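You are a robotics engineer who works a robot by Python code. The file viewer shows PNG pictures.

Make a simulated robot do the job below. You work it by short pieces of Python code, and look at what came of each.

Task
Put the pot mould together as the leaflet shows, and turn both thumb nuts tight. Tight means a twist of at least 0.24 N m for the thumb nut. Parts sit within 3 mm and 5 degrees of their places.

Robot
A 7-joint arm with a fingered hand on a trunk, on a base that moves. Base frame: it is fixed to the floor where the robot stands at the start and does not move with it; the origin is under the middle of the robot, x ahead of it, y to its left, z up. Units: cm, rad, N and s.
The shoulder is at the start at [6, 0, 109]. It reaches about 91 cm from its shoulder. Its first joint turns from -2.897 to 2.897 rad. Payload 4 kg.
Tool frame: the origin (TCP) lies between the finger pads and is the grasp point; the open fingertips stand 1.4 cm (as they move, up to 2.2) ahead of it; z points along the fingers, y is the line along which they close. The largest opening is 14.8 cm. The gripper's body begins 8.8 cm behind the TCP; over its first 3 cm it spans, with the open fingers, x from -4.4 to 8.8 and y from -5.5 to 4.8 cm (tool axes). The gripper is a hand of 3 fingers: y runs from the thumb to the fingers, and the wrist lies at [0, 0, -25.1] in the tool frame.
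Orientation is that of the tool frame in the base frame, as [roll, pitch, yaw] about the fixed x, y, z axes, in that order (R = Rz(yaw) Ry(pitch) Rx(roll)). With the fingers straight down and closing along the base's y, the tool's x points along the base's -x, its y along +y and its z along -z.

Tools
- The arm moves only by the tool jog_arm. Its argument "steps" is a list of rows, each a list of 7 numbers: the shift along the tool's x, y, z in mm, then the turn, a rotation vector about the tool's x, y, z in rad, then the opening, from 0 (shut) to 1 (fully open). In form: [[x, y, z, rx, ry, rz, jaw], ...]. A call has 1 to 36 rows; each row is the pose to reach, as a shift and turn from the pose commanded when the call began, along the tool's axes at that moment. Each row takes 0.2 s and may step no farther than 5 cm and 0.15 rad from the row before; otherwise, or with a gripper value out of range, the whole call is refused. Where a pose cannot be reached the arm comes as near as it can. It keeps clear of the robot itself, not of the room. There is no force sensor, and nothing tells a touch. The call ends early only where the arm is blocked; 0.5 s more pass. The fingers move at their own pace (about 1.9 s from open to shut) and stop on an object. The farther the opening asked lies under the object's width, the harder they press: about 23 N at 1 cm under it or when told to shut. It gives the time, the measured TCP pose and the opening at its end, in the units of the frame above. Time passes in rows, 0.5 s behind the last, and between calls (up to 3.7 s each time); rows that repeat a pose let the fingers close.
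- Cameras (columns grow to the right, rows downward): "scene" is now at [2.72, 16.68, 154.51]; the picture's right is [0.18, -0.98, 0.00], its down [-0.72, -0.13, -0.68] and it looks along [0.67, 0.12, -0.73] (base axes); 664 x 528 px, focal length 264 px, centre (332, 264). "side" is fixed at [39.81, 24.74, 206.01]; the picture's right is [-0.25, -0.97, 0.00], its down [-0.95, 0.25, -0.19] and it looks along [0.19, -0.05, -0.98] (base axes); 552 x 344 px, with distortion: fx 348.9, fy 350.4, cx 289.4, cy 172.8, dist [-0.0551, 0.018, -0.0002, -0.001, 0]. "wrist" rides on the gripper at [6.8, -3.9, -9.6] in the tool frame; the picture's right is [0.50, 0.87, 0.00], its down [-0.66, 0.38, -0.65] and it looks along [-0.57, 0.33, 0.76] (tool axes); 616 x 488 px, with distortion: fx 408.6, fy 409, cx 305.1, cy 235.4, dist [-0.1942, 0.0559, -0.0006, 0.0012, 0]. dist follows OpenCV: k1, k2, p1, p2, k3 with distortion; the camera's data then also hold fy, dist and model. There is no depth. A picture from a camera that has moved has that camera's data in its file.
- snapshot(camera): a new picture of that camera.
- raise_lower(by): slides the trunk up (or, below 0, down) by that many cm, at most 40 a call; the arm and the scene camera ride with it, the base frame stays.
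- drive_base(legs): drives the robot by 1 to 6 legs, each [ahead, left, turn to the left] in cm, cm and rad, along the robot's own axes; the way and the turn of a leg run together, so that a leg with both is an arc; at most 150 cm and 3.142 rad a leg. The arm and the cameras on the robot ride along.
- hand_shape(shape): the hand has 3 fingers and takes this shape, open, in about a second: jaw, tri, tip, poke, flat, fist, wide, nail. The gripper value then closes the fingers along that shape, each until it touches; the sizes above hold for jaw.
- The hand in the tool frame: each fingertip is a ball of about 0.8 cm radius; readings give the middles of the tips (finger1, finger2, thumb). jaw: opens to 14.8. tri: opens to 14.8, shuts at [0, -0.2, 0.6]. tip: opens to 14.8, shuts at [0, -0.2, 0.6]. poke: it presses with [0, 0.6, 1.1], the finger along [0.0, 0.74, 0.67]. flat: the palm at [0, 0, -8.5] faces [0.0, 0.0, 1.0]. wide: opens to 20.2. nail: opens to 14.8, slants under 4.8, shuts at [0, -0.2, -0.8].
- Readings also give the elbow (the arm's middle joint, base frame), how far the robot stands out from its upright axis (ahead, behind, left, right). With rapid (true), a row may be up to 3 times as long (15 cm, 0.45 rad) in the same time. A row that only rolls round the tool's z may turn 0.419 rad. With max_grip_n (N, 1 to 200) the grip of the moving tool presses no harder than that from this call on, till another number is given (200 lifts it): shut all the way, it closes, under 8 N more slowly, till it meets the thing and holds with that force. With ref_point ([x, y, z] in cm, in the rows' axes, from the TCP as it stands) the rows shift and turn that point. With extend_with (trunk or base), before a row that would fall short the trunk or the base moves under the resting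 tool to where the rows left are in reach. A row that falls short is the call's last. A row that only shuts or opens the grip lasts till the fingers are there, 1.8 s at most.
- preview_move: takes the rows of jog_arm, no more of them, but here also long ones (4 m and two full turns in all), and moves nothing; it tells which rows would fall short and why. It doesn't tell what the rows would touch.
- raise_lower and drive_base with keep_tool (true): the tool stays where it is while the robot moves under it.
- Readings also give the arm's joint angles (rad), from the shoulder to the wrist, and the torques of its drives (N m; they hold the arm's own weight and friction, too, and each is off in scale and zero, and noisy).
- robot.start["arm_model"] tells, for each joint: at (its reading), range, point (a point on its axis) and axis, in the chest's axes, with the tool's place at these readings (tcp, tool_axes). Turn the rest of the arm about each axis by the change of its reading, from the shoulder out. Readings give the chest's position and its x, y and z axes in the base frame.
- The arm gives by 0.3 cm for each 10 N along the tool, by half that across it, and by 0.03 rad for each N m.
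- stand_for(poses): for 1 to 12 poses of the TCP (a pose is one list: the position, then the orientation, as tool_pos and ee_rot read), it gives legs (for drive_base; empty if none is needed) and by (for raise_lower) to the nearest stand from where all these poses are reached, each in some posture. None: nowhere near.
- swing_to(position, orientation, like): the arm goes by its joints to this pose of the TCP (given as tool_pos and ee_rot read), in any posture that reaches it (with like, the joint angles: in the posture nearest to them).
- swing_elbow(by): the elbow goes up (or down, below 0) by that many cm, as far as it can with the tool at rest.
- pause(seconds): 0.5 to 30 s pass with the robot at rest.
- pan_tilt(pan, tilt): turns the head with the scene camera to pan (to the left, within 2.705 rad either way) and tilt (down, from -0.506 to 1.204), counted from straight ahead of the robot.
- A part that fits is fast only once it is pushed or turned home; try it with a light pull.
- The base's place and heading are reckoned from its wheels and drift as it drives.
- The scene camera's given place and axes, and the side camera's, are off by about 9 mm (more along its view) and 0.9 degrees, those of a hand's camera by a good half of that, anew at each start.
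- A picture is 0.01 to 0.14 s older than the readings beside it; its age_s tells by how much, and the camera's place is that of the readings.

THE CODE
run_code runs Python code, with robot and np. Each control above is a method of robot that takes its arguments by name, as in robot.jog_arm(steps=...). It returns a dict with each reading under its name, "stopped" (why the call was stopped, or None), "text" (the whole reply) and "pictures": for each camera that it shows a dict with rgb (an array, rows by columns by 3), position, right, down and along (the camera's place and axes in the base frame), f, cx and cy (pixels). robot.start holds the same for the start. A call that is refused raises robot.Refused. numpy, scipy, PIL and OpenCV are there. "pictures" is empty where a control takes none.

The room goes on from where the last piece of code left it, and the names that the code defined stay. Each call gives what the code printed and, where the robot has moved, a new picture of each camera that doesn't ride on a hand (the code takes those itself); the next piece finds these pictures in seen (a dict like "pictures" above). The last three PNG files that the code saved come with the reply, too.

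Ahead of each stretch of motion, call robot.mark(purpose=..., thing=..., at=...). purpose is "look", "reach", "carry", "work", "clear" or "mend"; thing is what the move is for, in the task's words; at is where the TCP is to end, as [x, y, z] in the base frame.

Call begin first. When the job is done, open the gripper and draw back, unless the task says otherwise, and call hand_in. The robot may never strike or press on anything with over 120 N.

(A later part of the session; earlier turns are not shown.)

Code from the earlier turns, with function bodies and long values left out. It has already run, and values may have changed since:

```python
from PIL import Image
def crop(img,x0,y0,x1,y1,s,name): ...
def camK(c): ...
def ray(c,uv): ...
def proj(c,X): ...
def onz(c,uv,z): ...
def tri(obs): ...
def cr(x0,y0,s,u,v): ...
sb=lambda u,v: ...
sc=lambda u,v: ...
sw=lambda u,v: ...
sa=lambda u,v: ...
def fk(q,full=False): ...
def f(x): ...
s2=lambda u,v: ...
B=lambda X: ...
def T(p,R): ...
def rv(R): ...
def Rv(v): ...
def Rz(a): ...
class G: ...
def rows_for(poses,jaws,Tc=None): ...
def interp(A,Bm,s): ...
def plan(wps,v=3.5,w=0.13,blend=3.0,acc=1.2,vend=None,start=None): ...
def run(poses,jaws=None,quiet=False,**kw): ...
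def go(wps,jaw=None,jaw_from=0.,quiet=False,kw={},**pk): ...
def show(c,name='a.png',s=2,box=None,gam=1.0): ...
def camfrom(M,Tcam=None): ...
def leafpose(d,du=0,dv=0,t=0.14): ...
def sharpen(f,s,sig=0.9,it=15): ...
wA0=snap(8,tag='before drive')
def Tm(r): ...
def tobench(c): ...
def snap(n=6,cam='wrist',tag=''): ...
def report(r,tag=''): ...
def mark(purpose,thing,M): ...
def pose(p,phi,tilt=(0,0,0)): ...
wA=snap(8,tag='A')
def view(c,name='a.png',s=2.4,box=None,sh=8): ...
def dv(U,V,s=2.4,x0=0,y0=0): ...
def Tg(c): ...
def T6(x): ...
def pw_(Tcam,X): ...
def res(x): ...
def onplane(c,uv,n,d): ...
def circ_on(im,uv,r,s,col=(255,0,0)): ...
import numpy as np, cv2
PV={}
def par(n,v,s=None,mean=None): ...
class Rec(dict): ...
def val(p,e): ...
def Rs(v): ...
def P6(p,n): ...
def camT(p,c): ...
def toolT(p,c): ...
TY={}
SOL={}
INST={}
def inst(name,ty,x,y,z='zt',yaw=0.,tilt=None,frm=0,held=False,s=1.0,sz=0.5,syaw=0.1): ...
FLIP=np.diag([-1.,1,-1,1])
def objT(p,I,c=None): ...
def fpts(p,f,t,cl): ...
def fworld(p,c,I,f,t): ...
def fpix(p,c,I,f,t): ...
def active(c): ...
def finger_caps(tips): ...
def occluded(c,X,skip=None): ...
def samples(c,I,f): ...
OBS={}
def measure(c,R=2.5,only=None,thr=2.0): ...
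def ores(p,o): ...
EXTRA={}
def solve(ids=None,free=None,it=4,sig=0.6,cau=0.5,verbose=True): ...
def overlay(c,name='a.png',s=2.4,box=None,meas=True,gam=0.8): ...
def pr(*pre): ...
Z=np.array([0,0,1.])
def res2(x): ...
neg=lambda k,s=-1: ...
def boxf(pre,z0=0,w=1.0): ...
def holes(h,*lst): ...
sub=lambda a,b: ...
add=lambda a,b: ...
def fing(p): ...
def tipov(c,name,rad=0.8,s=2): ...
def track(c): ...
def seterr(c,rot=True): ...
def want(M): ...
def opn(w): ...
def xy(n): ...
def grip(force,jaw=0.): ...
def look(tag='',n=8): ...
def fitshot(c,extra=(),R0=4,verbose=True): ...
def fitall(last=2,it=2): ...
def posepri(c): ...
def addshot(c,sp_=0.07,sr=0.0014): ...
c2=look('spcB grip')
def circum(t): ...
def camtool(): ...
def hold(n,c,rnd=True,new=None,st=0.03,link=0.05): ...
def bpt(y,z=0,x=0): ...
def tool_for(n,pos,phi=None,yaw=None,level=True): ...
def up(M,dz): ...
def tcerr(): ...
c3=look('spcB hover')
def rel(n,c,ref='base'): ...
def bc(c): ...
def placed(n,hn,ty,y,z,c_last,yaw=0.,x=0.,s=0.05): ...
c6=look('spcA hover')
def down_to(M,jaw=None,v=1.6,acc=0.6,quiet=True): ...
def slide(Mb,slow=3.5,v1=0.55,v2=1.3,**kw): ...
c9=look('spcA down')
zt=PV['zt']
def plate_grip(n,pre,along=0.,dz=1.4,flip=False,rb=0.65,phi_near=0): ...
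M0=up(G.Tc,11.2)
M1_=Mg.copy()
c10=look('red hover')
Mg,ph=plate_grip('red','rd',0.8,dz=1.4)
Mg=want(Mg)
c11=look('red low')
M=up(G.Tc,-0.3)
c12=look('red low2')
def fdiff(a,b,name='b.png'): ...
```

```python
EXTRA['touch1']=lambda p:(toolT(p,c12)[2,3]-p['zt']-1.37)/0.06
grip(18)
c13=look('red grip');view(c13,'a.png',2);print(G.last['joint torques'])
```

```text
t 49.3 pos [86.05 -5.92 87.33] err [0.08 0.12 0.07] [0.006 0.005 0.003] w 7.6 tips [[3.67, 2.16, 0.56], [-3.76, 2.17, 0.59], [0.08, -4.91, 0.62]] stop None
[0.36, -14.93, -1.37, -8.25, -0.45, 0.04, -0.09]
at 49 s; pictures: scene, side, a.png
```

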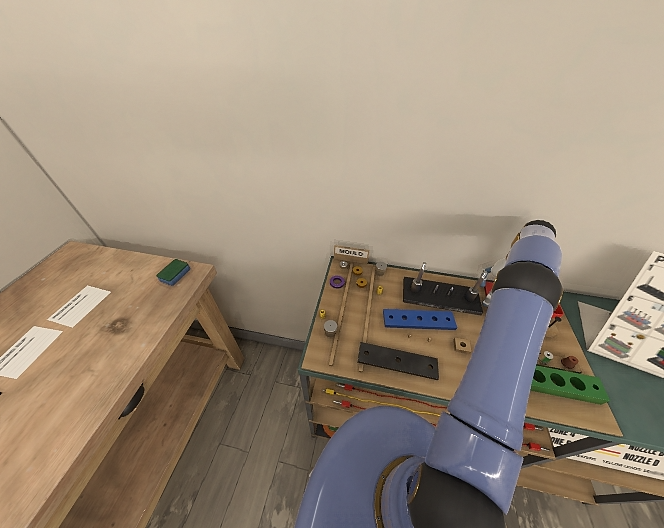

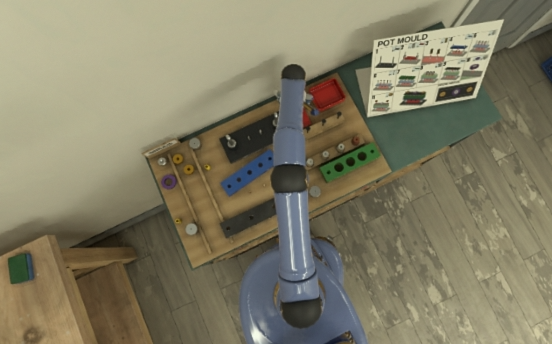

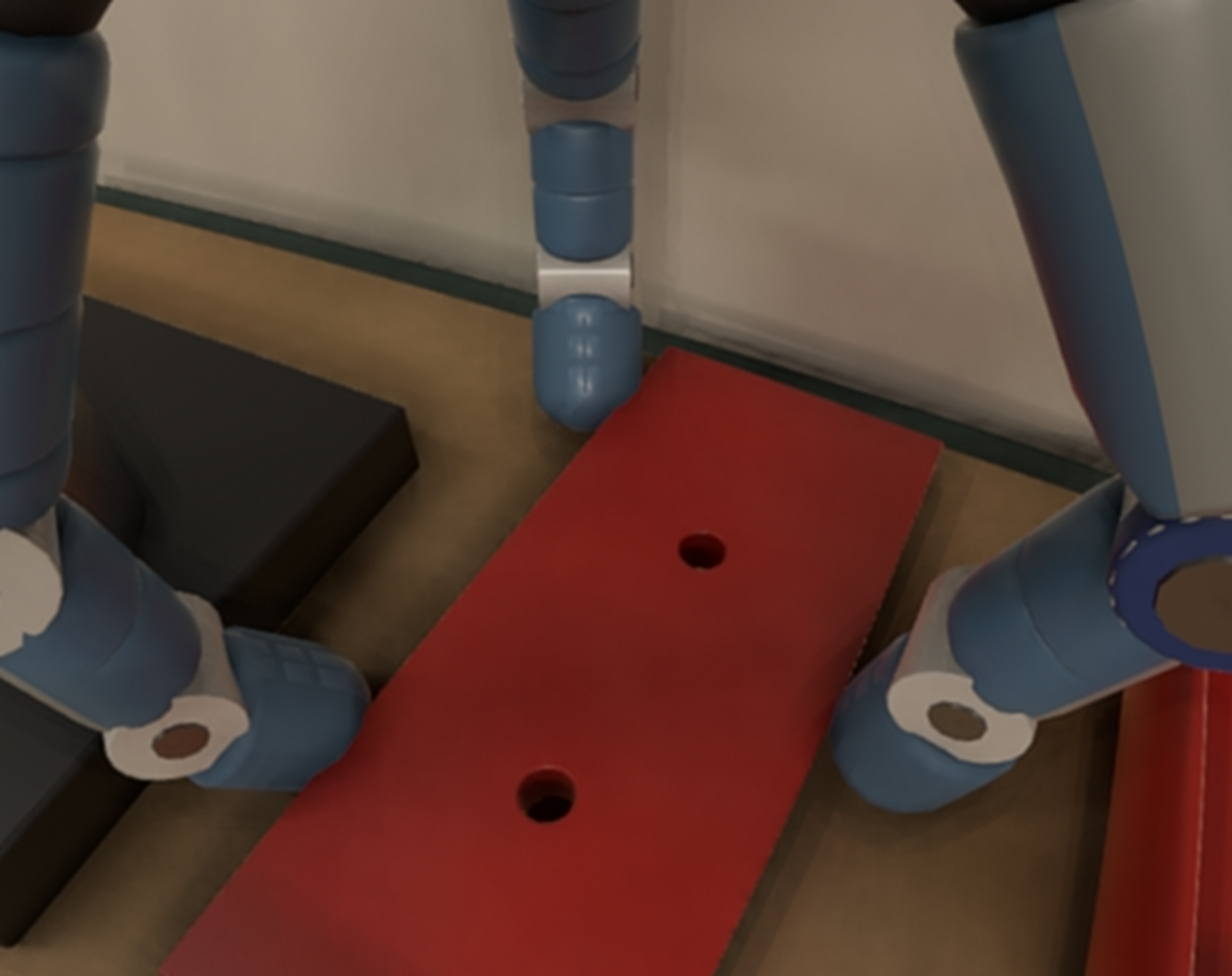

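```python
hold('red',c13,rnd=False,st=0.01);fitshot(c13,['red_h'])
PV['B_hg']=3.75;par('B_rgt',0.2,0.05)
for y in('F',neg('F')):
    TY['base']+=[('s',0,y,lambda p:p['B_h']+1.8,lambda p:p['B_h']+p['B_hg']-0.3,'B_rg','B_rg',0.8),('c',0,y,add('B_h','B_hg'),'B_rgt','back',0.6)]
    SOL['base']+=[('c',0,y,0,add('B_h','B_hg'),'B_rg')]
fitall(30,2);pr('m','zt','red_h.','base.','B_','F','D','rd_','tc')
STAT=[('b',93.4,41.3,0,6.7,0.7,12.4),('b',85.6,-19.4,0,2.5,8.6,10.6),('b',65.45,-11.3,0,1.2,3.6,22.5),('c',65.3,-20.2,0,4.0,1.4),('b',65.8,6.3,0,1.6,3.6,3.6)]
def sdf(so,q):
    if so[0]=='c': d=np.stack([np.hypot(q[...,0]-so[1],q[...,1]-so[2])-so[5],np.abs(q[...,2]-(so[3]+so[4])/2)-(so[4]-so[3])/2],-1)
    else: d=np.stack([np.abs(q[...,0]-so[1])-so[5]/2,np.abs(q[...,1]-so[2])-so[6]/2,np.abs(q[...,2]-(so[3]+so[4])/2)-(so[4]-so[3])/2],-1)
    return np.linalg.norm(np.maximum(d,0),axis=-1)+np.minimum(d.max(-1),0)
def tips_at(w): r=0.8+w/2;return [[.866*r,.5*r,.6],[-.866*r,.5*r,.6],[0,-r,.6]]
def hand_pts(tips):
    out={}
    for nm,t in zip(('f1','f2','th'),tips):
        t=np.array(t,float);r=np.hypot(t[0],t[1]);e=np.array([t[0]/r,t[1]/r,0]);rk=np.interp(r,[0.8,2,3,4.2,8.2],[4.4,5.0,5.6,6.25,6.5])
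        k=e*rk-4.4*Z;b=e*3.6-10*Z;d=e*(r+(rk-r)*0.33)-1.35*Z
        out[nm+'tip']=[(t,0.8)];out[nm]=[(t+(d-t)*w,1.0) for w in(0.4,0.7,1)]+[(d+(k-d)*w,1.0) for w in(.25,.5,.75)]+[(k+(b-k)*w,1.1) for w in np.linspace(0,1,7)]
    out['body']=[(np.array([rr*np.cos(a),rr*np.sin(a),z]),0.3) for a in np.linspace(0,6.28,24) for rr,z in[(0,-8.8),(1.5,-8.8),(3,-8.9),(4.5,-9.8),(4.6,-11.5),(4.4,-13.5),(3.2,-17),(3.5,-20),(4.5,-23),(4.7,-25),(4.5,-27)]]
    ec=np.array([.866,-.5,0]);out['cam']=[(ec*8.4-10.2*Z,1.7)]+[(ec*(8.4-4.4*w)-(10.2+2*w)*Z,0.8) for w in(.3,.6,1)]
    return out
def clear(poses,tips,skip=(),thr=0.8,held=None):
    hp=hand_pts(tips);res_={};ps=[]
    for a,b in zip(poses[:-1],poses[1:]):
        n=max(1,int(np.linalg.norm(a[:3,3]-b[:3,3])/0.5),int(np.linalg.norm(rv(a[:3,:3].T@b[:3,:3]))/0.05));ps+=[interp(a,b,i/n) for i in range(n)]
    ps=np.array(ps+[poses[-1]])
    if held:
        H=FLIP@objT(PV,INST[held]);pts=[]
        for so in SOL[INST[held]['ty']]:
            a=[val(PV,e) for e in so[1:]]
            if so[0]=='c': pts+=[[a[0]+a[4]*np.cos(t),a[1]+a[4]*np.sin(t),z] for t in np.linspace(0,6.28,12) for z in(a[2],a[3])]
            else: pts+=[[x,y,a[2]] for x in np.linspace(-a[4]/2,a[4]/2,7) for y in np.linspace(-a[5]/2,a[5]/2,23)]
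        hp['HELD']=[((H@[*q,1])[:3],0) for q in pts]
    env=[]
    for I in INST.values():
        if I['to']<10**9 or I['held'] or I['name'] in skip: continue
        M=objT(PV,I)
        for k,so in enumerate(SOL.get(I['ty'],[])): env.append((I['name']+(str(k) if k else ''),M,[so[0]]+[val(PV,e) for e in so[1:]]))
    for nm,so in zip(('sign','tray','corerack','pot','block'),STAT): env.append((nm,T([0,0,PV['zt']],np.eye(3)),so))
    env.append(('wall',np.eye(4),('b',G.wall+50,0,0,300,100,500)));env.append(('table',np.eye(4),('b',72,0,0,PV['zt'],44,100)))
    for nm,l in hp.items():
        Pt=np.array([a for a,_ in l]);rr=np.array([b for _,b in l]);X=np.einsum('nij,pj->npi',ps[:,:3,:3],Pt)+ps[:,None,:3,3]
        for en,M,so in env:
            d=(sdf(so,(X-M[:3,3])@M[:3,:3])-rr).min(1);j=d.argmin()
            if d[j]<thr: res_[nm+'-'+en]='%.2f@%.0f%%'%(d[j],100*j/len(ps))
    print('clear',res_)
G.wall=94.7
tcerr()
ya=PV['base.a']
Mh=want(tool_for('red_h',bpt(0,PV['B_h']+PV['B_hg']+0.9),yaw=ya,level=False));print(Mh[:3,3],np.degrees(np.arctan2(-Mh[1,0],-Mh[0,0])))
M0=up(G.Tc,12);M0[0,3]-=0.8
M1_=interp(M0,Mh,0.25);M1_[2,3]=zt+17.6
M2_=Mh.copy();M2_[2,3]=zt+17.6
poses,_=plan([up(G.Tc,3),M0,M1_,M2_,Mh],v=2.8,acc=0.6,vend=0.4,blend=1.6)
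clear([G.Tc]+poses+[up(Mh,-4.6)],G.last['fingertips'],held='red_h',thr=1.5);print(len(poses))
print(robot.preview_move(steps=rows_for(poses[:36],[0]*36))['text'])
```

```text
fit n 8231 median 0.20 px >1px 0.05
m 0=-0.660(15) 1=0.401(43) 2=0.531(48) 3=-0.007(1) 4=0.001(1) 5=0.005(1)
zt =85.985(61)
red_h. x=-0.755(25) y=-1.295(18) z=-1.366(60) a=1.578(1) tx=-0.004(4) ty=-0.001(2)
base. x=82.997(28) y=10.441(25) a=-0.016(1)
B_ L=23.936(16) W=9.936(11) h=1.410(10) rp=0.596(3) hp=10.300(300) rt=0.488(5) ht=12.598(52) rg=0.293(13) hg=3.791(35) rtt=0.312(43) rgt=0.187(20)
F =2.258(4)
D =8.501(7)
rd_ L=13.244(23) W=5.624(10) h=0.836(15) r=0.355(2)
tc 0=0.107(28) 1=0.076(28) 2=-0.025(28) 3=0.000(1) 4=0.001(1) 5=0.001(1)
[84.167  9.581 93.477] -91.32739283718784
clear {'f1tip-base': '0.12@99%', 'f1tip-table': '-0.09@0%', 'f1-base': '0.69@99%', 'f1-table': '0.47@0%', 'f2tip-base': '0.09@99%', 'f2tip-table': '-0.11@0%', 'f2-base': '0.67@99%', 'f2-table': '0.47@0%', 'thtip-base': '0.06@99%', 'thtip-table': '-0.14@0%', 'th-base': '0.65@99%', 'th-table': '0.45@0%', 'cam-base2': '1.41@97%', 'HELD-base': '0.10@99%', 'HELD-base1': '1.36@91%', 'HELD-base2': '1.47@91%', 'HELD-base3': '1.21@88%', 'HELD-base4': '1.32@88%', 'HELD-base5': '-0.16@91%', 'HELD-base6': '-0.04@91%', 'HELD-spcL': '0.56@91%', 'HELD-spcR': '0.37@91%', 'HELD-table': '-0.13@0%'}
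25
every row is in reach
fingertips at the last pose, as now bent (base frame): [[82.0, 30.7, 92.9], [83.3, 23.3, 92.9], [75.7, 25.8, 92.9]]
at 49 s; pictures: scene, side
```

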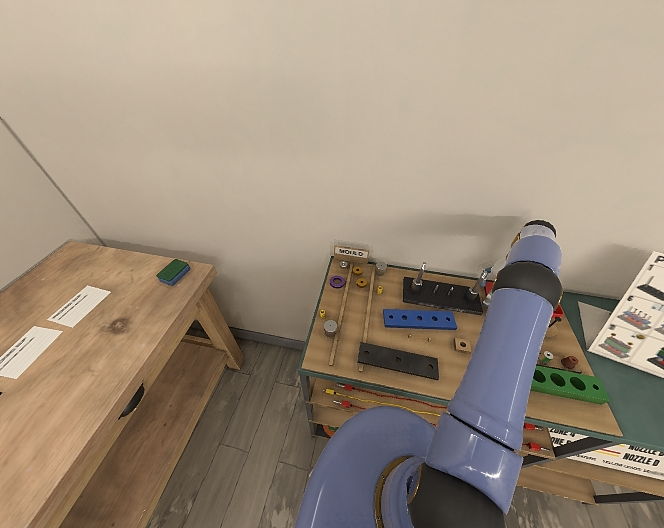

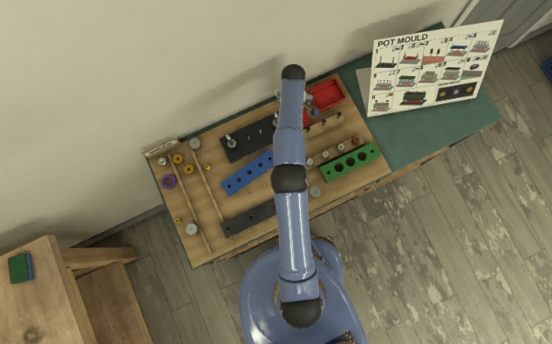

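```python
mark('carry','red plate',Mh)
go([up(G.Tc,3)],v=0.8,acc=0.4)
c14=look('red lifted');hold('red_h',c14,rnd=False,new='red_h2');fitshot(c14,['red_h2']);pr('red_h.','red_h2.');track(c14);view(c14,'a.png',1.6);print(G.last['joint torques'])
```

```text
t 50.8 pos [85.96 -5.91 90.19] err [-0.01  0.13 -0.07] [0.005 0.005 0.003] w 3.48 tips [[2.01, 1.24, 0.67], [-1.93, 1.14, 0.63], [0.01, -2.95, 0.56]] stop None
red_h. x=-0.755(25) y=-1.295(18) z=-1.366(60) a=1.578(1) tx=-0.004(4) ty=-0.001(2)
red_h2. x=-0.782(380) y=-1.340(28) z=-1.246(331) a=1.555(5) tx=-0.004(30) ty=-0.002(30)
30 red lifted tool [86.02 -5.99 90.25] -Tc [ 0.05  0.05 -0.01] [3.6 4.4 2.7] -Tm [ 0.06 -0.08  0.06]
[-0.17, -15.08, -0.82, -9.08, -0.12, -0.03, -0.09]
at 52 s; pictures: scene, side, a.png
```

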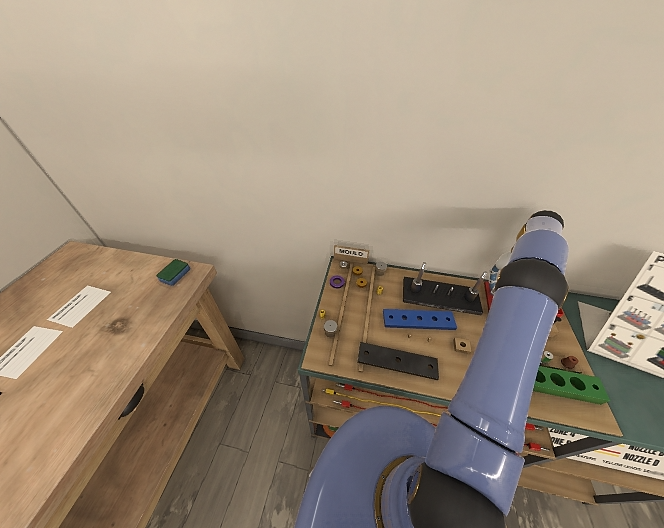

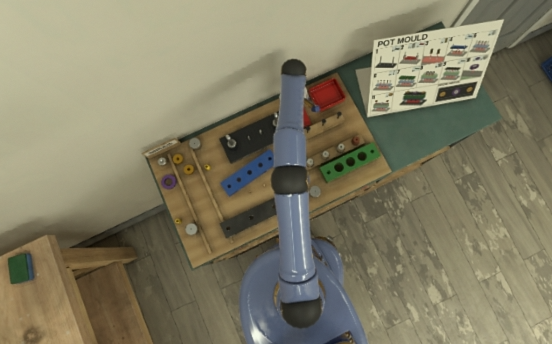

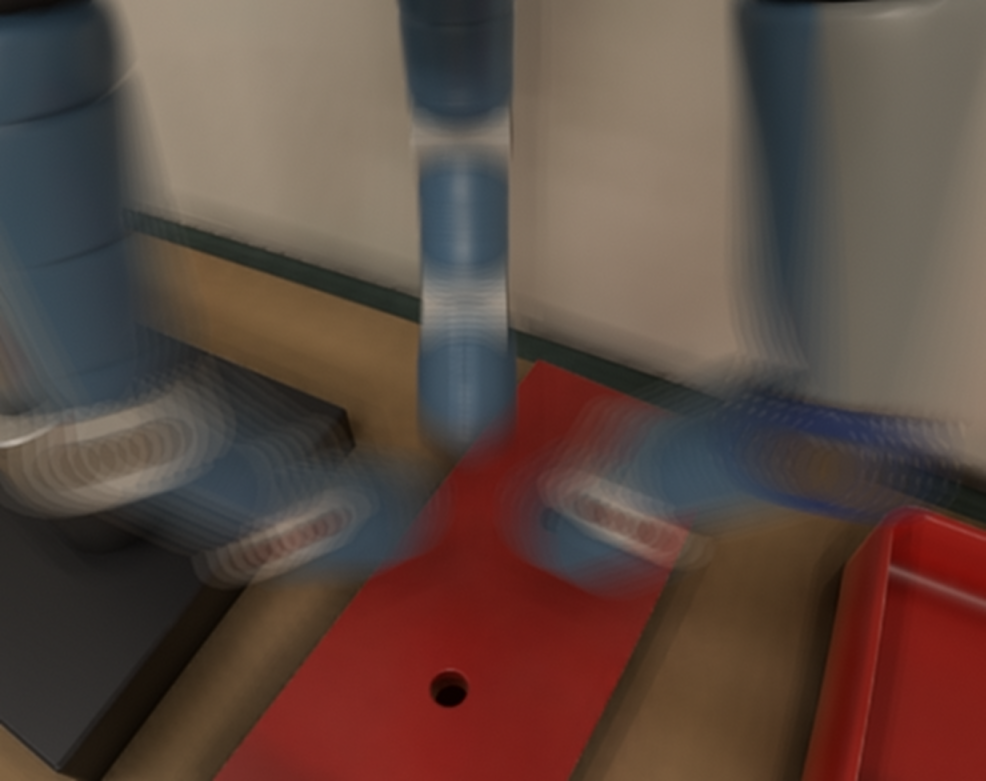

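```python
OBS.pop(c14['id']);EXTRA.pop('pose%d'%c14['id']);INST.pop('red_h2')
r=robot.preview_move(steps=[[0,0,0,0,0,0,0]]);print(r['text'])
G.last=dict(G.last);G.last['fingertips']=tips_at(0)
c15=look('after slip')
inst('red2','red',PV['red.x'],PV['red.y'],yaw=PV['red.a'],frm=c14['id']);INST['red_h']['to']=c13['id']
fitshot(c15,['red2']);pr('red.','red2.');overlay(c15,'a.png',2,meas=False)
def tipcrop(c,s=5,h=62):
    X_=G.TN@P6(PV,'m');out=[]
    full=(255*(sharpen(np.rot90(c['f32'],2).copy(),s,0.8,5)/255)**0.7).astype(np.uint8)
    for t in c['r']['fingertips']:
        t=np.array(t);v=t-X_[:3,3];v/=np.linalg.norm(v);a=np.cross(v,[0,0,1]);a/=np.linalg.norm(a);b=np.cross(v,a)
        for an in np.linspace(0,6.28,60): circ_on(full,pw_(X_,t+0.8*(a*np.cos(an)+b*np.sin(an))),0.2,s)
        circ_on(full,pw_(X_,t),0.6,s)
    full=cv2.copyMakeBorder(full,400,400,400,400,cv2.BORDER_CONSTANT)
    for t in c['r']['fingertips']:
        u=pw_(X_,np.array(t));U=int((615-u[0])*s)+400;V=int((487-u[1])*s)+400;out.append(full[V-h*s:V+(h-15)*s,U-(h-10)*s:U+(h-10)*s])
    return np.hstack(out)
Image.fromarray(np.vstack([tipcrop(c12),tipcrop(c13)])).save('b.png')
Image.fromarray(np.vstack([tipcrop(c6),tipcrop(c15)])).save('c.png')
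```

```text
every row is in reach
fingertips at the last pose, as now bent (base frame): [[84.6, 12.0, 89.6], [86.1, 12.1, 89.6], [85.6, 10.4, 89.7]]
red. x=85.217(33) y=-7.217(28) a=1.495(1)
red2. x=85.166(21) y=-7.258(13) a=1.480(2)
at 52 s; pictures: scene, side, a.png, b.png, c.png
```

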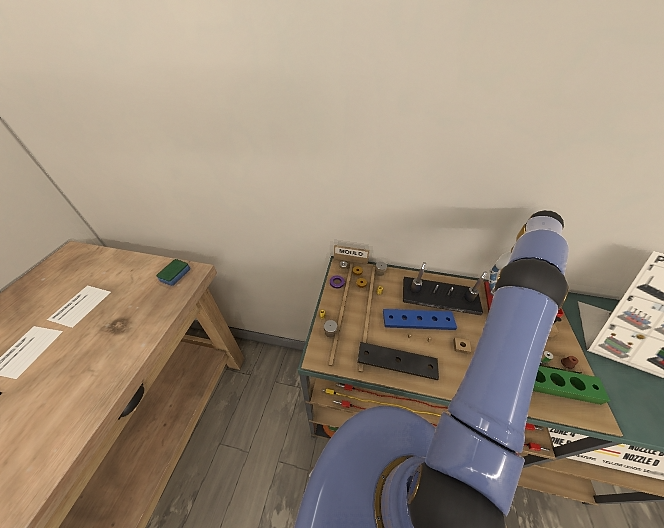

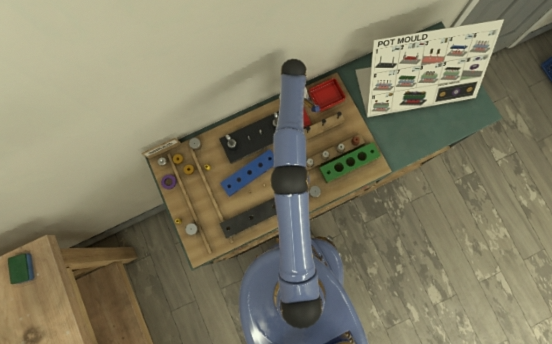

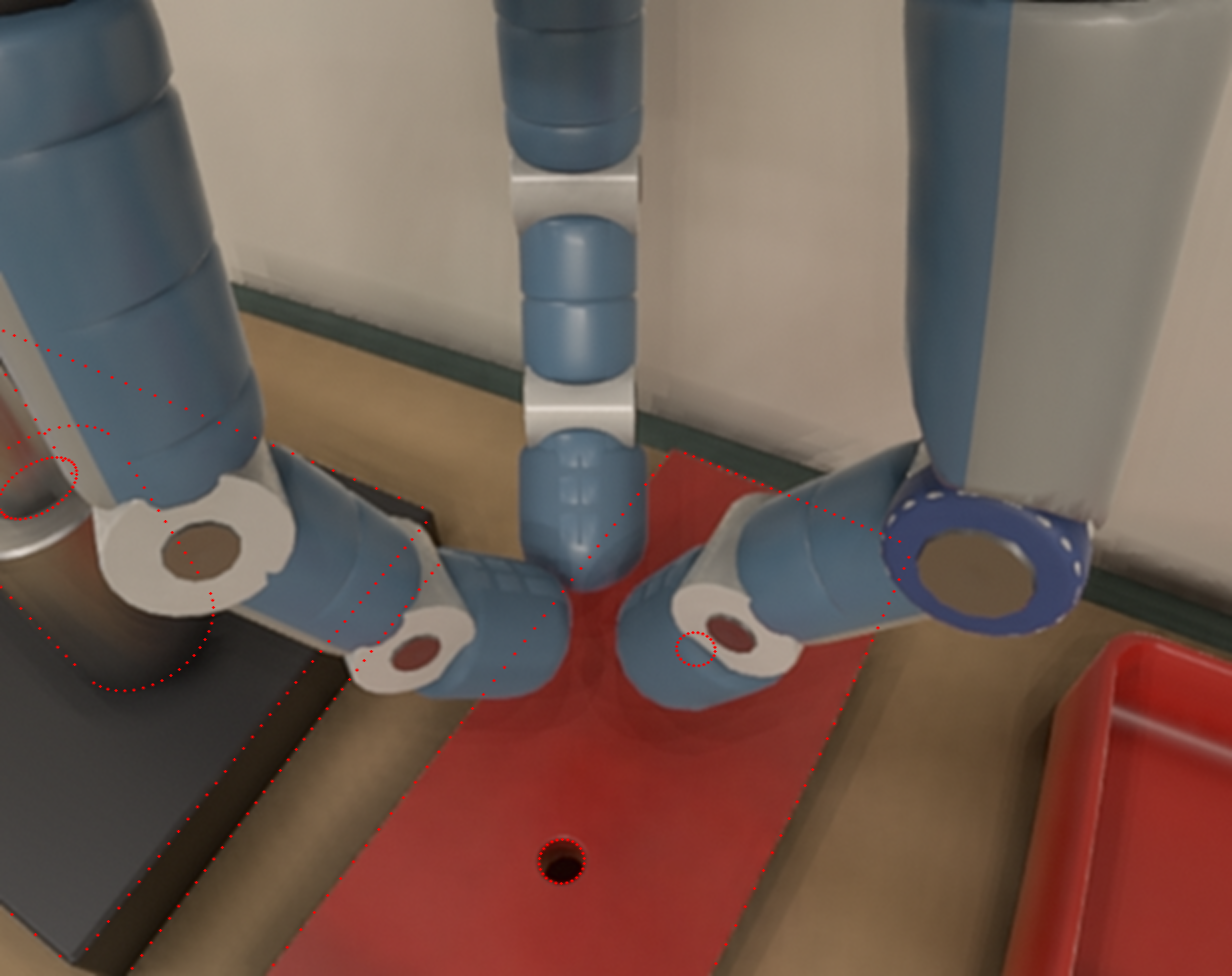

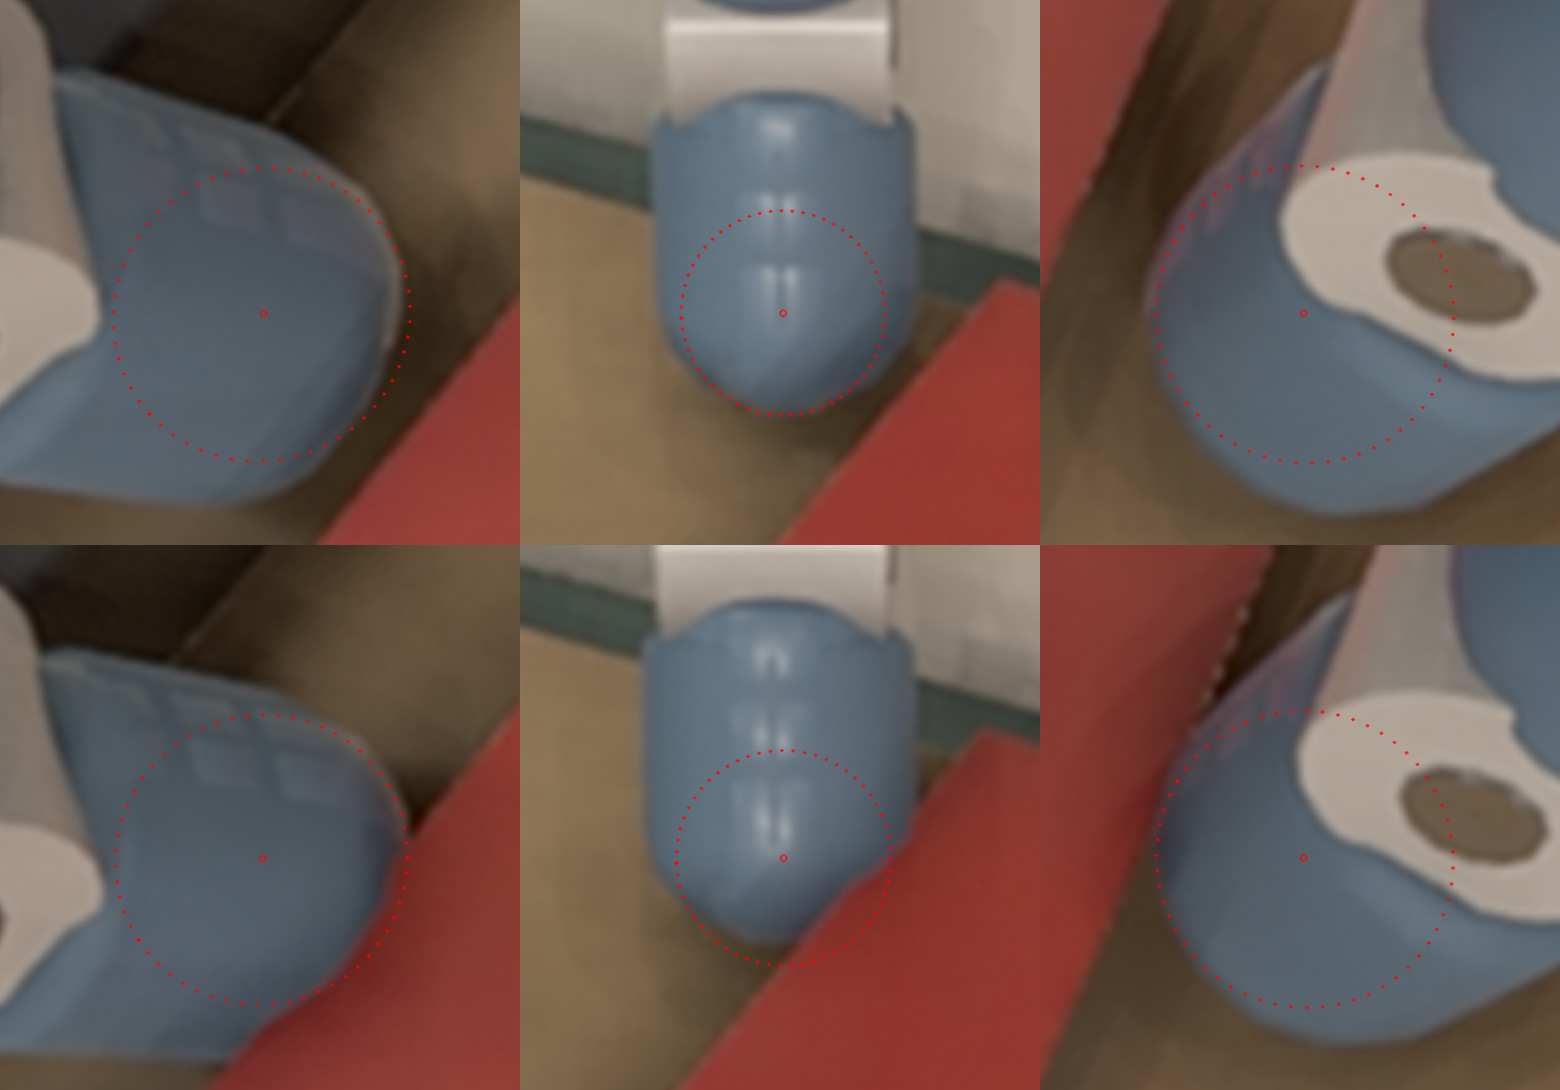

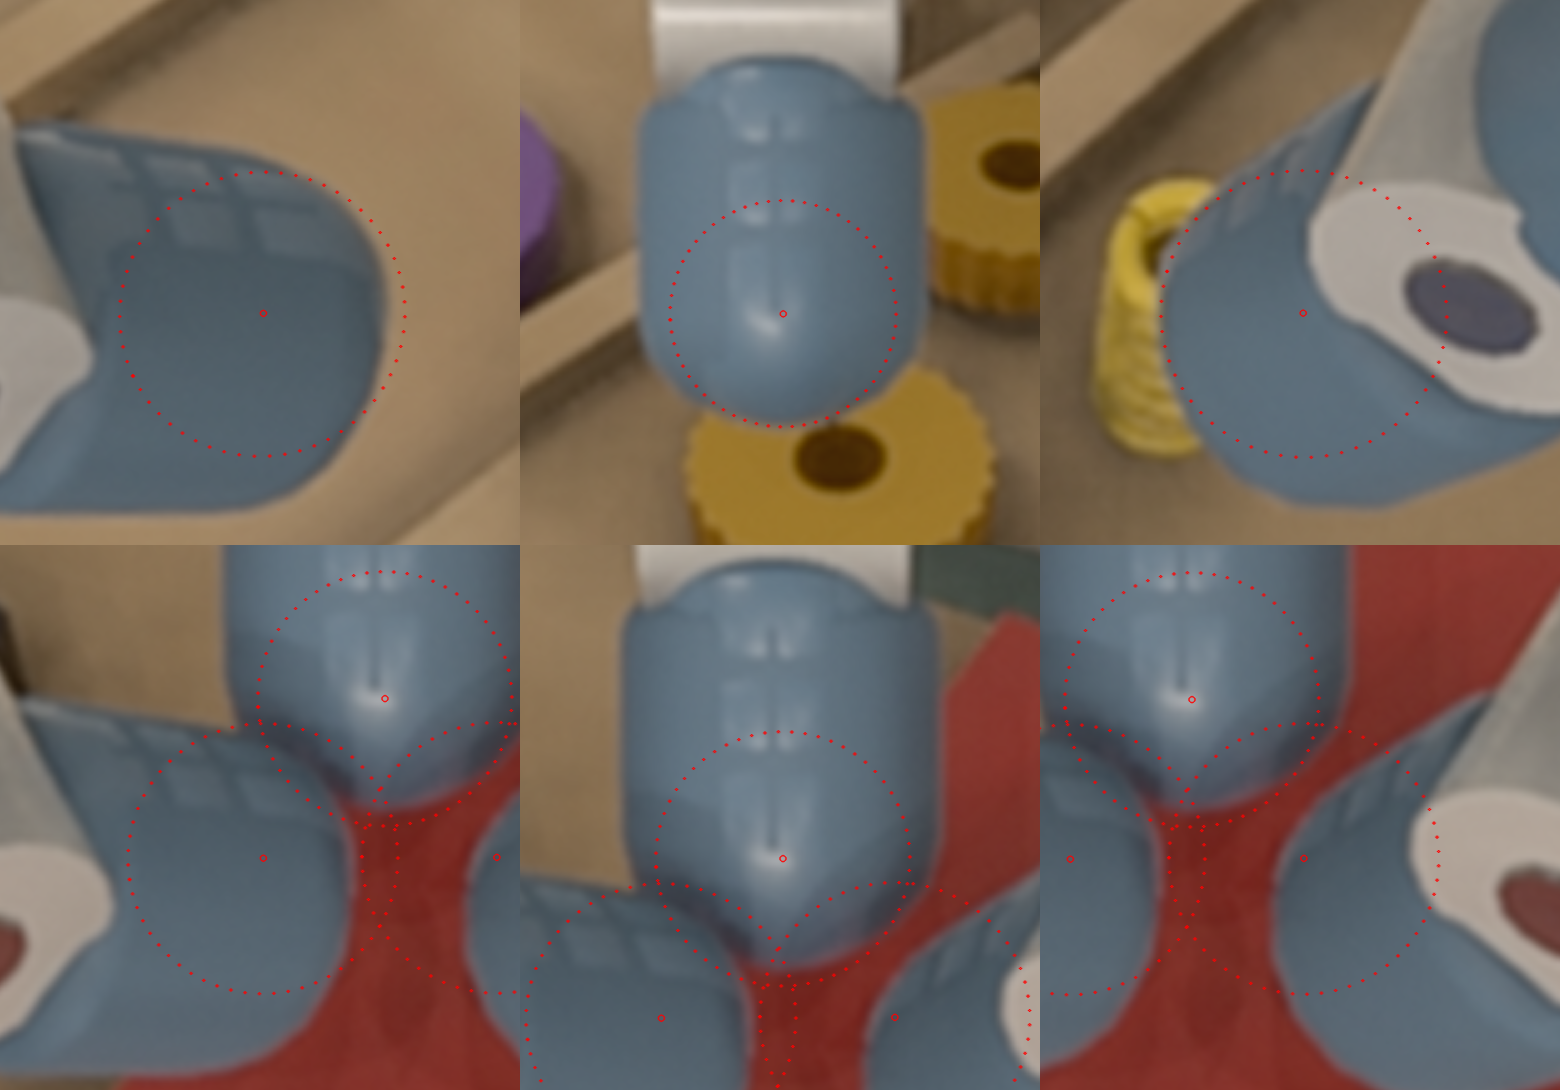

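```python
track(c12);track(c13)
zt=PV['zt']
M=G.Tc.copy();M[:3,3]=[84.6,-6.2,zt+6.5]
clear([M,M],tips_at(14.8),thr=2)
mark('mend','red plate',M)
go([M],v=1.5,acc=0.7)
r=robot.hand_shape(shape='nail');G.last=r;G.jaw=1.0;print(r['text'])
run([G.Tc.copy()],[opn(9.4)])
c16=look('nail 9.4');view(c16,'a.png',2)
```

```text
28 red low2 tool [86.04 -5.96 87.35] -Tc [0.07 0.09 0.09] [3.  4.3 2.8] -Tm [ 0.03 -0.    0.03]
29 red grip tool [86.08 -5.91 87.34] -Tc [0.11 0.13 0.08] [3.4 3.6 2.4] -Tm [0.03 0.01 0.01]
clear {'f2tip-wall': '1.90@0%', 'f2-wall': '1.90@0%'}
 t 52.8 pos [84.62 -6.25 92.6 ] err [ 0.02 -0.05  0.12] [ 0.004 -0.     0.003] w 0.0 tips [[0.52, 0.3, 0.57], [-0.46, 0.32, 0.61], [-0.02, -0.69, 0.61]] stop None
time_s: 53.7
tool_pos: [84.04, 11.13, 92.43]
ee_rot: [3.138, 0.0, -3.012]
grip_width: 13.89
shape: nail
fingertips: [[6.54, 3.65, 0.91], [-6.49, 3.68, 0.9], [-0.02, -7.72, 0.75]]
joint angles: [0.351, 1.011, -0.232, 0.888, 0.208, 1.262, -2.033]
joint torques: [-0.37, -15.09, -0.98, -8.71, -0.13, -0.11, -0.08]
elbow: [53.88, 20.85, 123.87]
trunk travel left (down, up): [-52.5, 6.5]
robot x, y, heading: [17.6, 24.75, 0.207]
stands out: [70.0, 31.4, 33.8, 35.6]
chest position: [17.91, 24.8, 109.18]
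chest axes: [[0.9788, 0.205, -0.0001], [-0.205, 0.9788, 0.0], [0.0001, 0.0, 1.0]]
head pan, tilt: [0.178, 0.817]
 t 55.4 pos [84.54 -6.28 92.42] err [-0.06 -0.08 -0.06] [0.005 0.002 0.003] w 9.47 tips [[4.69, 2.66, 0.6], [-4.64, 2.64, 0.61], [0.01, -5.61, 0.54]] stop None
at 55 s; pictures: scene, side, a.png
```

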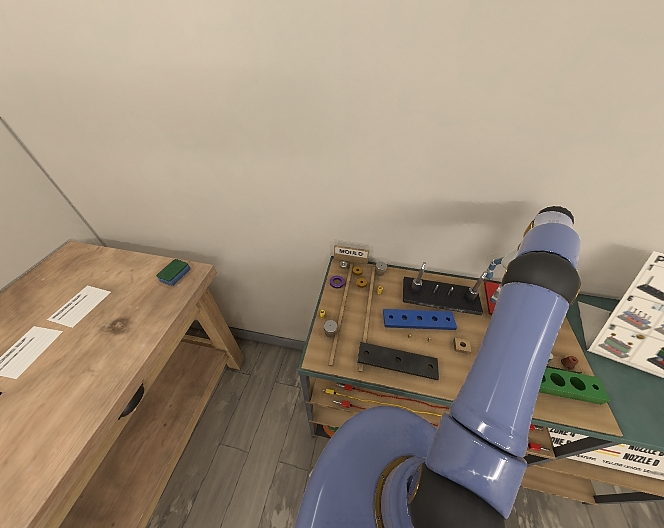

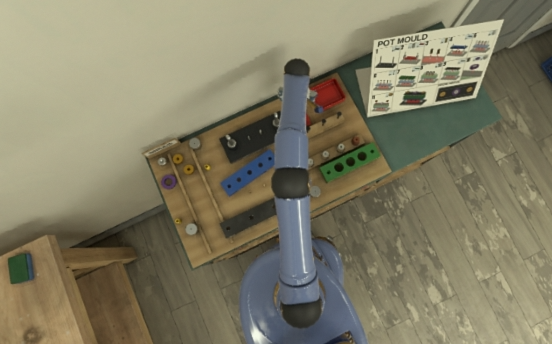

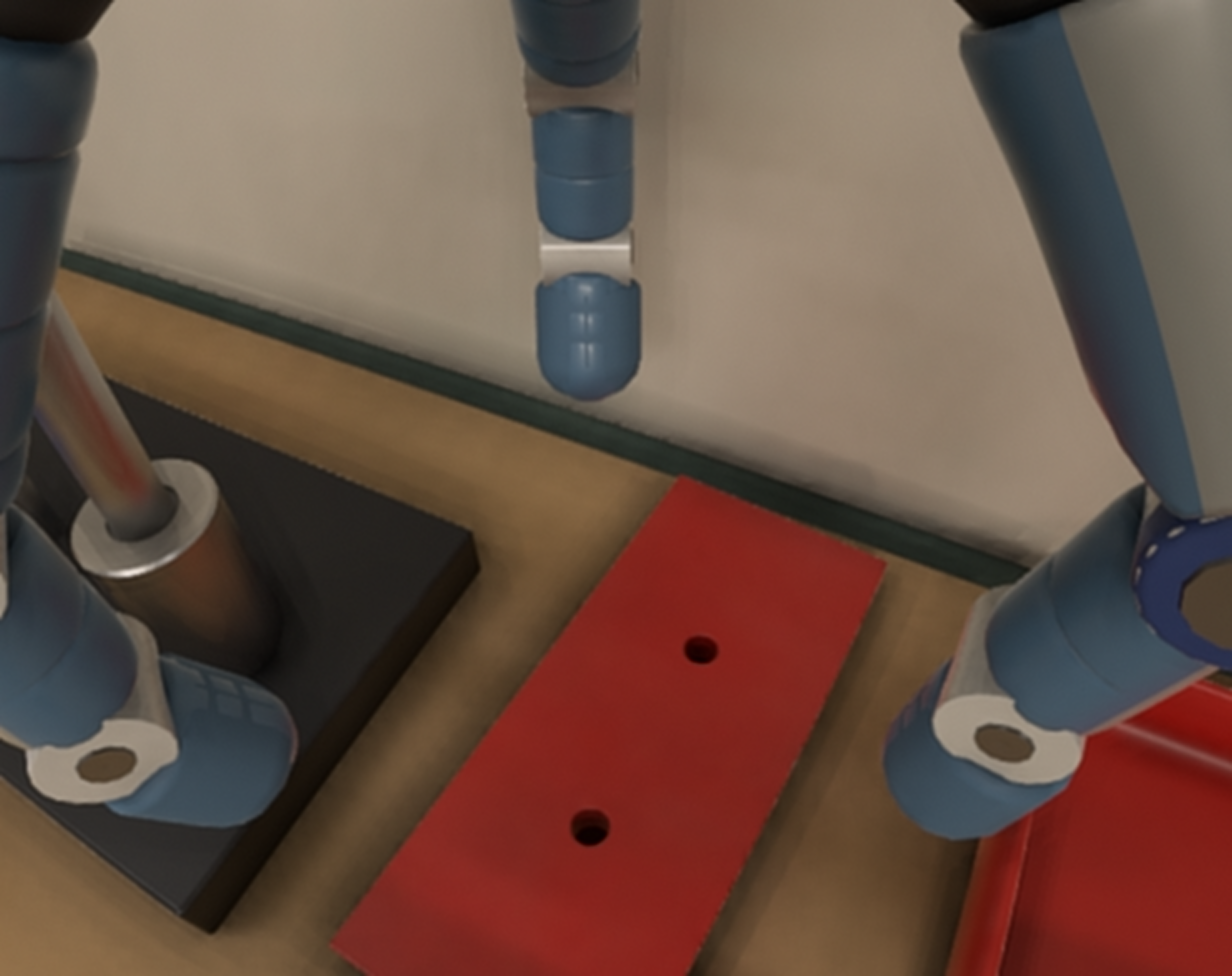

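```python
run([G.Tc.copy()],[opn(7.0)])
c17=look('nail 7');view(c17,'a.png',2)
def joints_img(c,kn,di,s=2):
    a=onplane(camtool(),dv(*kn,s),[1,0,0],1.1);b=onplane(camtool(),dv(*di,s),[1,0,0],0.95);t=np.array(c['r']['fingertips'][2])
    print('knuckle',a[1:].round(2),'distal',b[1:].round(2),'tip',t[1:],'slant',np.degrees(np.arctan2(t[1]-b[1],t[2]-b[2])).round(1),'len',np.hypot(*(t-b)[1:]).round(2))
joints_img(c12,(1243,600),(992,735));joints_img(c13,(1222,601),(957,720));joints_img(c2,(1005,580),(755,643));joints_img(c3,(1003,580),(750,639));joints_img(c6,(1106,596),(841,678))
```

```text
t 56.4 pos [84.54 -6.28 92.42] err [-0.06 -0.08 -0.06] [0.005 0.002 0.003] w 7.02 tips [[3.35, 1.91, 0.55], [-3.36, 1.93, 0.43], [0.0, -4.11, 0.51]] stop None
knuckle [-6.57 -5.08] distal [-5.71 -1.84] tip [-5.48  0.65] slant 5.3 len 2.5
knuckle [-6.45 -4.99] distal [-5.32 -1.84] tip [-4.91  0.62] slant 9.4 len 2.49
knuckle [-4.96 -4.29] distal [-2.98 -1.58] tip [-1.85  0.63] slant 27.1 len 2.48
knuckle [-4.94 -4.28] distal [-2.92 -1.62] tip [-1.79  0.59] slant 27.0 len 2.48
knuckle [-5.71 -4.57] distal [-4.02 -1.66] tip [-3.16  0.6 ] slant 20.8 len 2.41
at 56 s; pictures: scene, side, a.png
```

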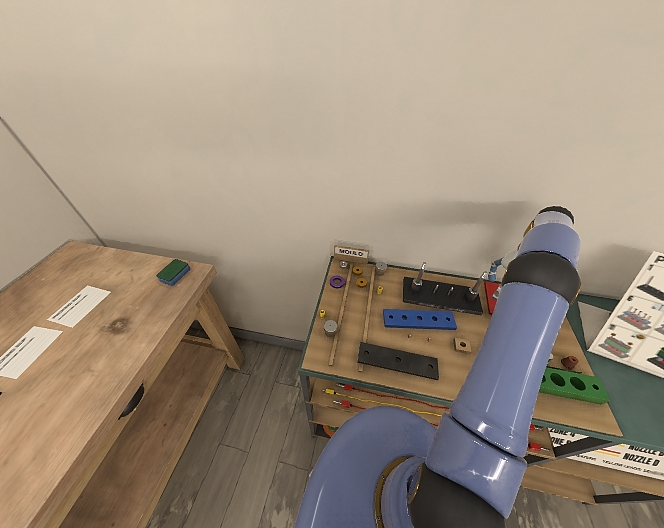

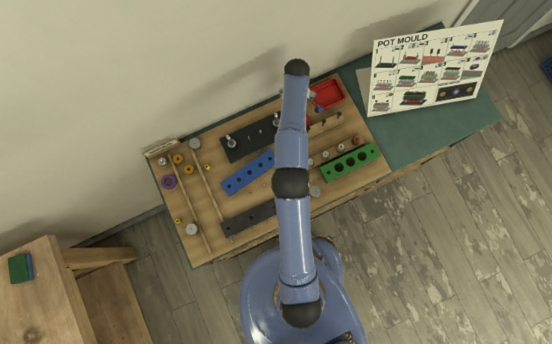

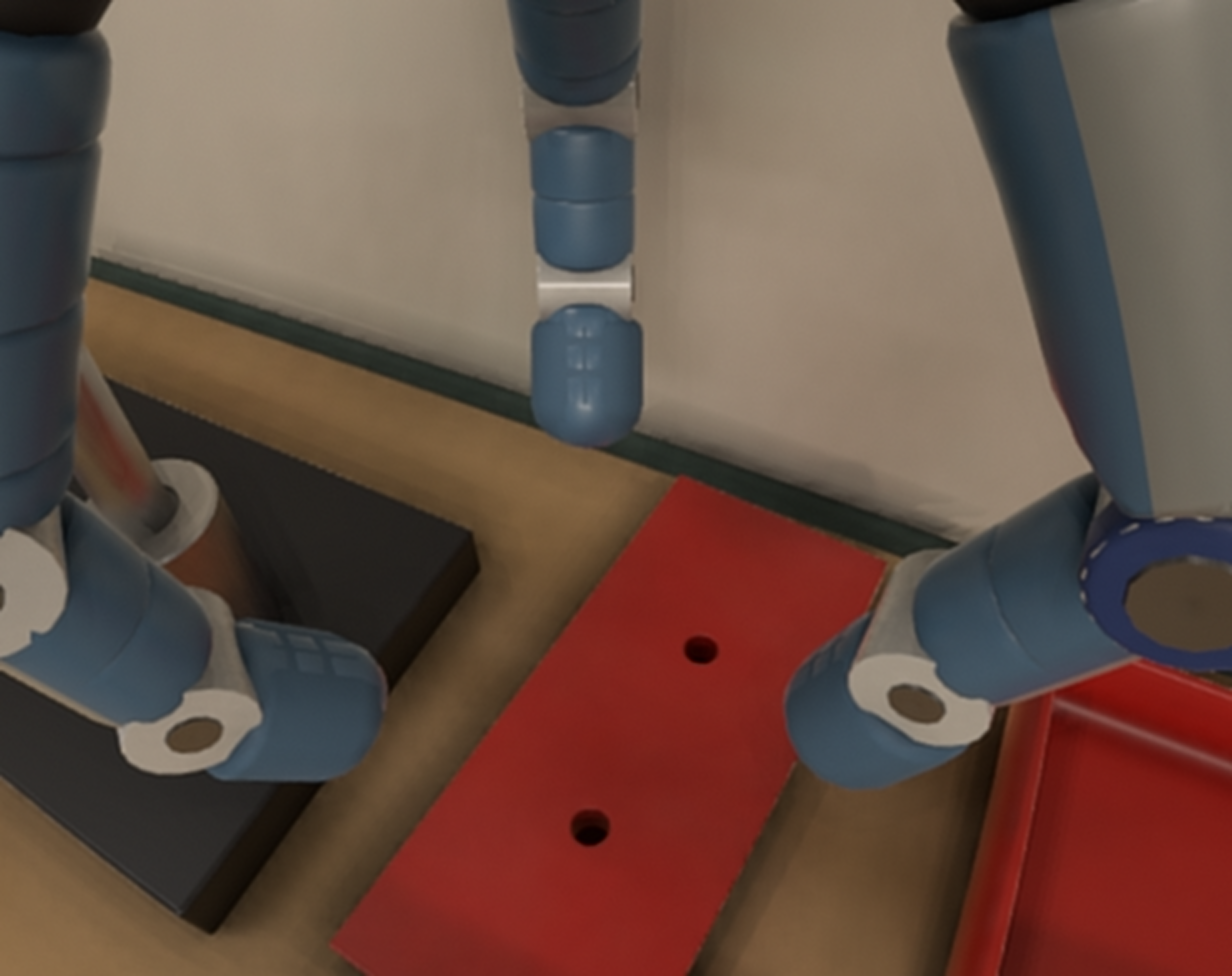

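```python
joints_img(c17,(1190,602),(916,704))
fitshot(c16);fitshot(c17);fitall(3,1)
G.e=np.array([0.08,0.09,0.08]);G.er=np.array([0.003,0.004,0.003])
Mg,ph=plate_grip('red2','rd',0.5,dz=1.12);Mg[1,3]+=0.15;Mg=want(Mg);print(Mg[:3,3],ph)
mark('mend','red plate',Mg)
go([up(Mg,2.5),Mg],jaw=opn(9.2),v=1.0,acc=0.5,vend=0.25,blend=0.8)
c18=look('red low3');fitshot(c18);track(c18);print(toolT(PV,c18)[2,3]-PV['zt'],G.last['joint torques'])
grip(6)
c19=look('red grip2');hold('red2',c19,rnd=False,st=0.02,link=0);fitshot(c19,['red2_h']);track(c19);pr('red2_h.');print(toolT(PV,c19)[2,3]-PV['zt'],G.last['joint torques'])
print(objT(PV,INST['red2_h'],c19)[:3,3]-[0,0,PV['zt']])
view(c19,'a.png',2);Image.fromarray(np.vstack([tipcrop(c18),tipcrop(c19)])).save('b.png')
```

```text
knuckle [-6.27 -4.86] distal [-4.86 -1.8 ] tip [-4.11  0.51] slant 18.0 len 2.42
fit n 8854 median 0.20 px >1px 0.05
[85.688 -6.079 87.062] -5.169098036446584
 t 58.5 pos [85.6  -6.   87.39] err [-0.09  0.08  0.33] [-0.002  0.002 -0.001] w 9.04 tips [[4.6, 2.68, 0.68], [-4.62, 2.73, 0.62], [-0.01, -5.39, 0.63]] stop None
34 red low3 tool [85.75 -6.02 87.35] -Tc [0.06 0.06 0.29] [-0.9  2.8 -1. ] -Tm [ 0.14 -0.01 -0.04]
1.3307258705653453 [-0.03, -13.52, -0.55, -6.44, -0.15, -0.28, -0.1]
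 t 59.8 pos [85.59 -5.94 87.29] err [-0.09  0.14  0.23] [ 0.005  0.007 -0.001] w 7.83 tips [[4.18, 2.39, 0.59], [-3.56, 2.13, 0.35], [-0.02, -4.93, 0.61]] stop None
35 red grip2 tool [85.66 -5.92 87.37] -Tc [-0.02  0.16  0.3 ] [ 3.8  6.3 -1.1] -Tm [0.07 0.02 0.08]
red2_h. x=-0.402(12) y=-1.253(9) z=-1.310(21) a=1.569(2) tx=-0.000(4) ty=0.001(2)
1.3449144057727693 [0.11, -13.32, -1.19, -8.32, -0.36, -1.17, -0.05]
[85.144 -7.128  0.035]
at 60 s; pictures: scene, side, a.png, b.png
```

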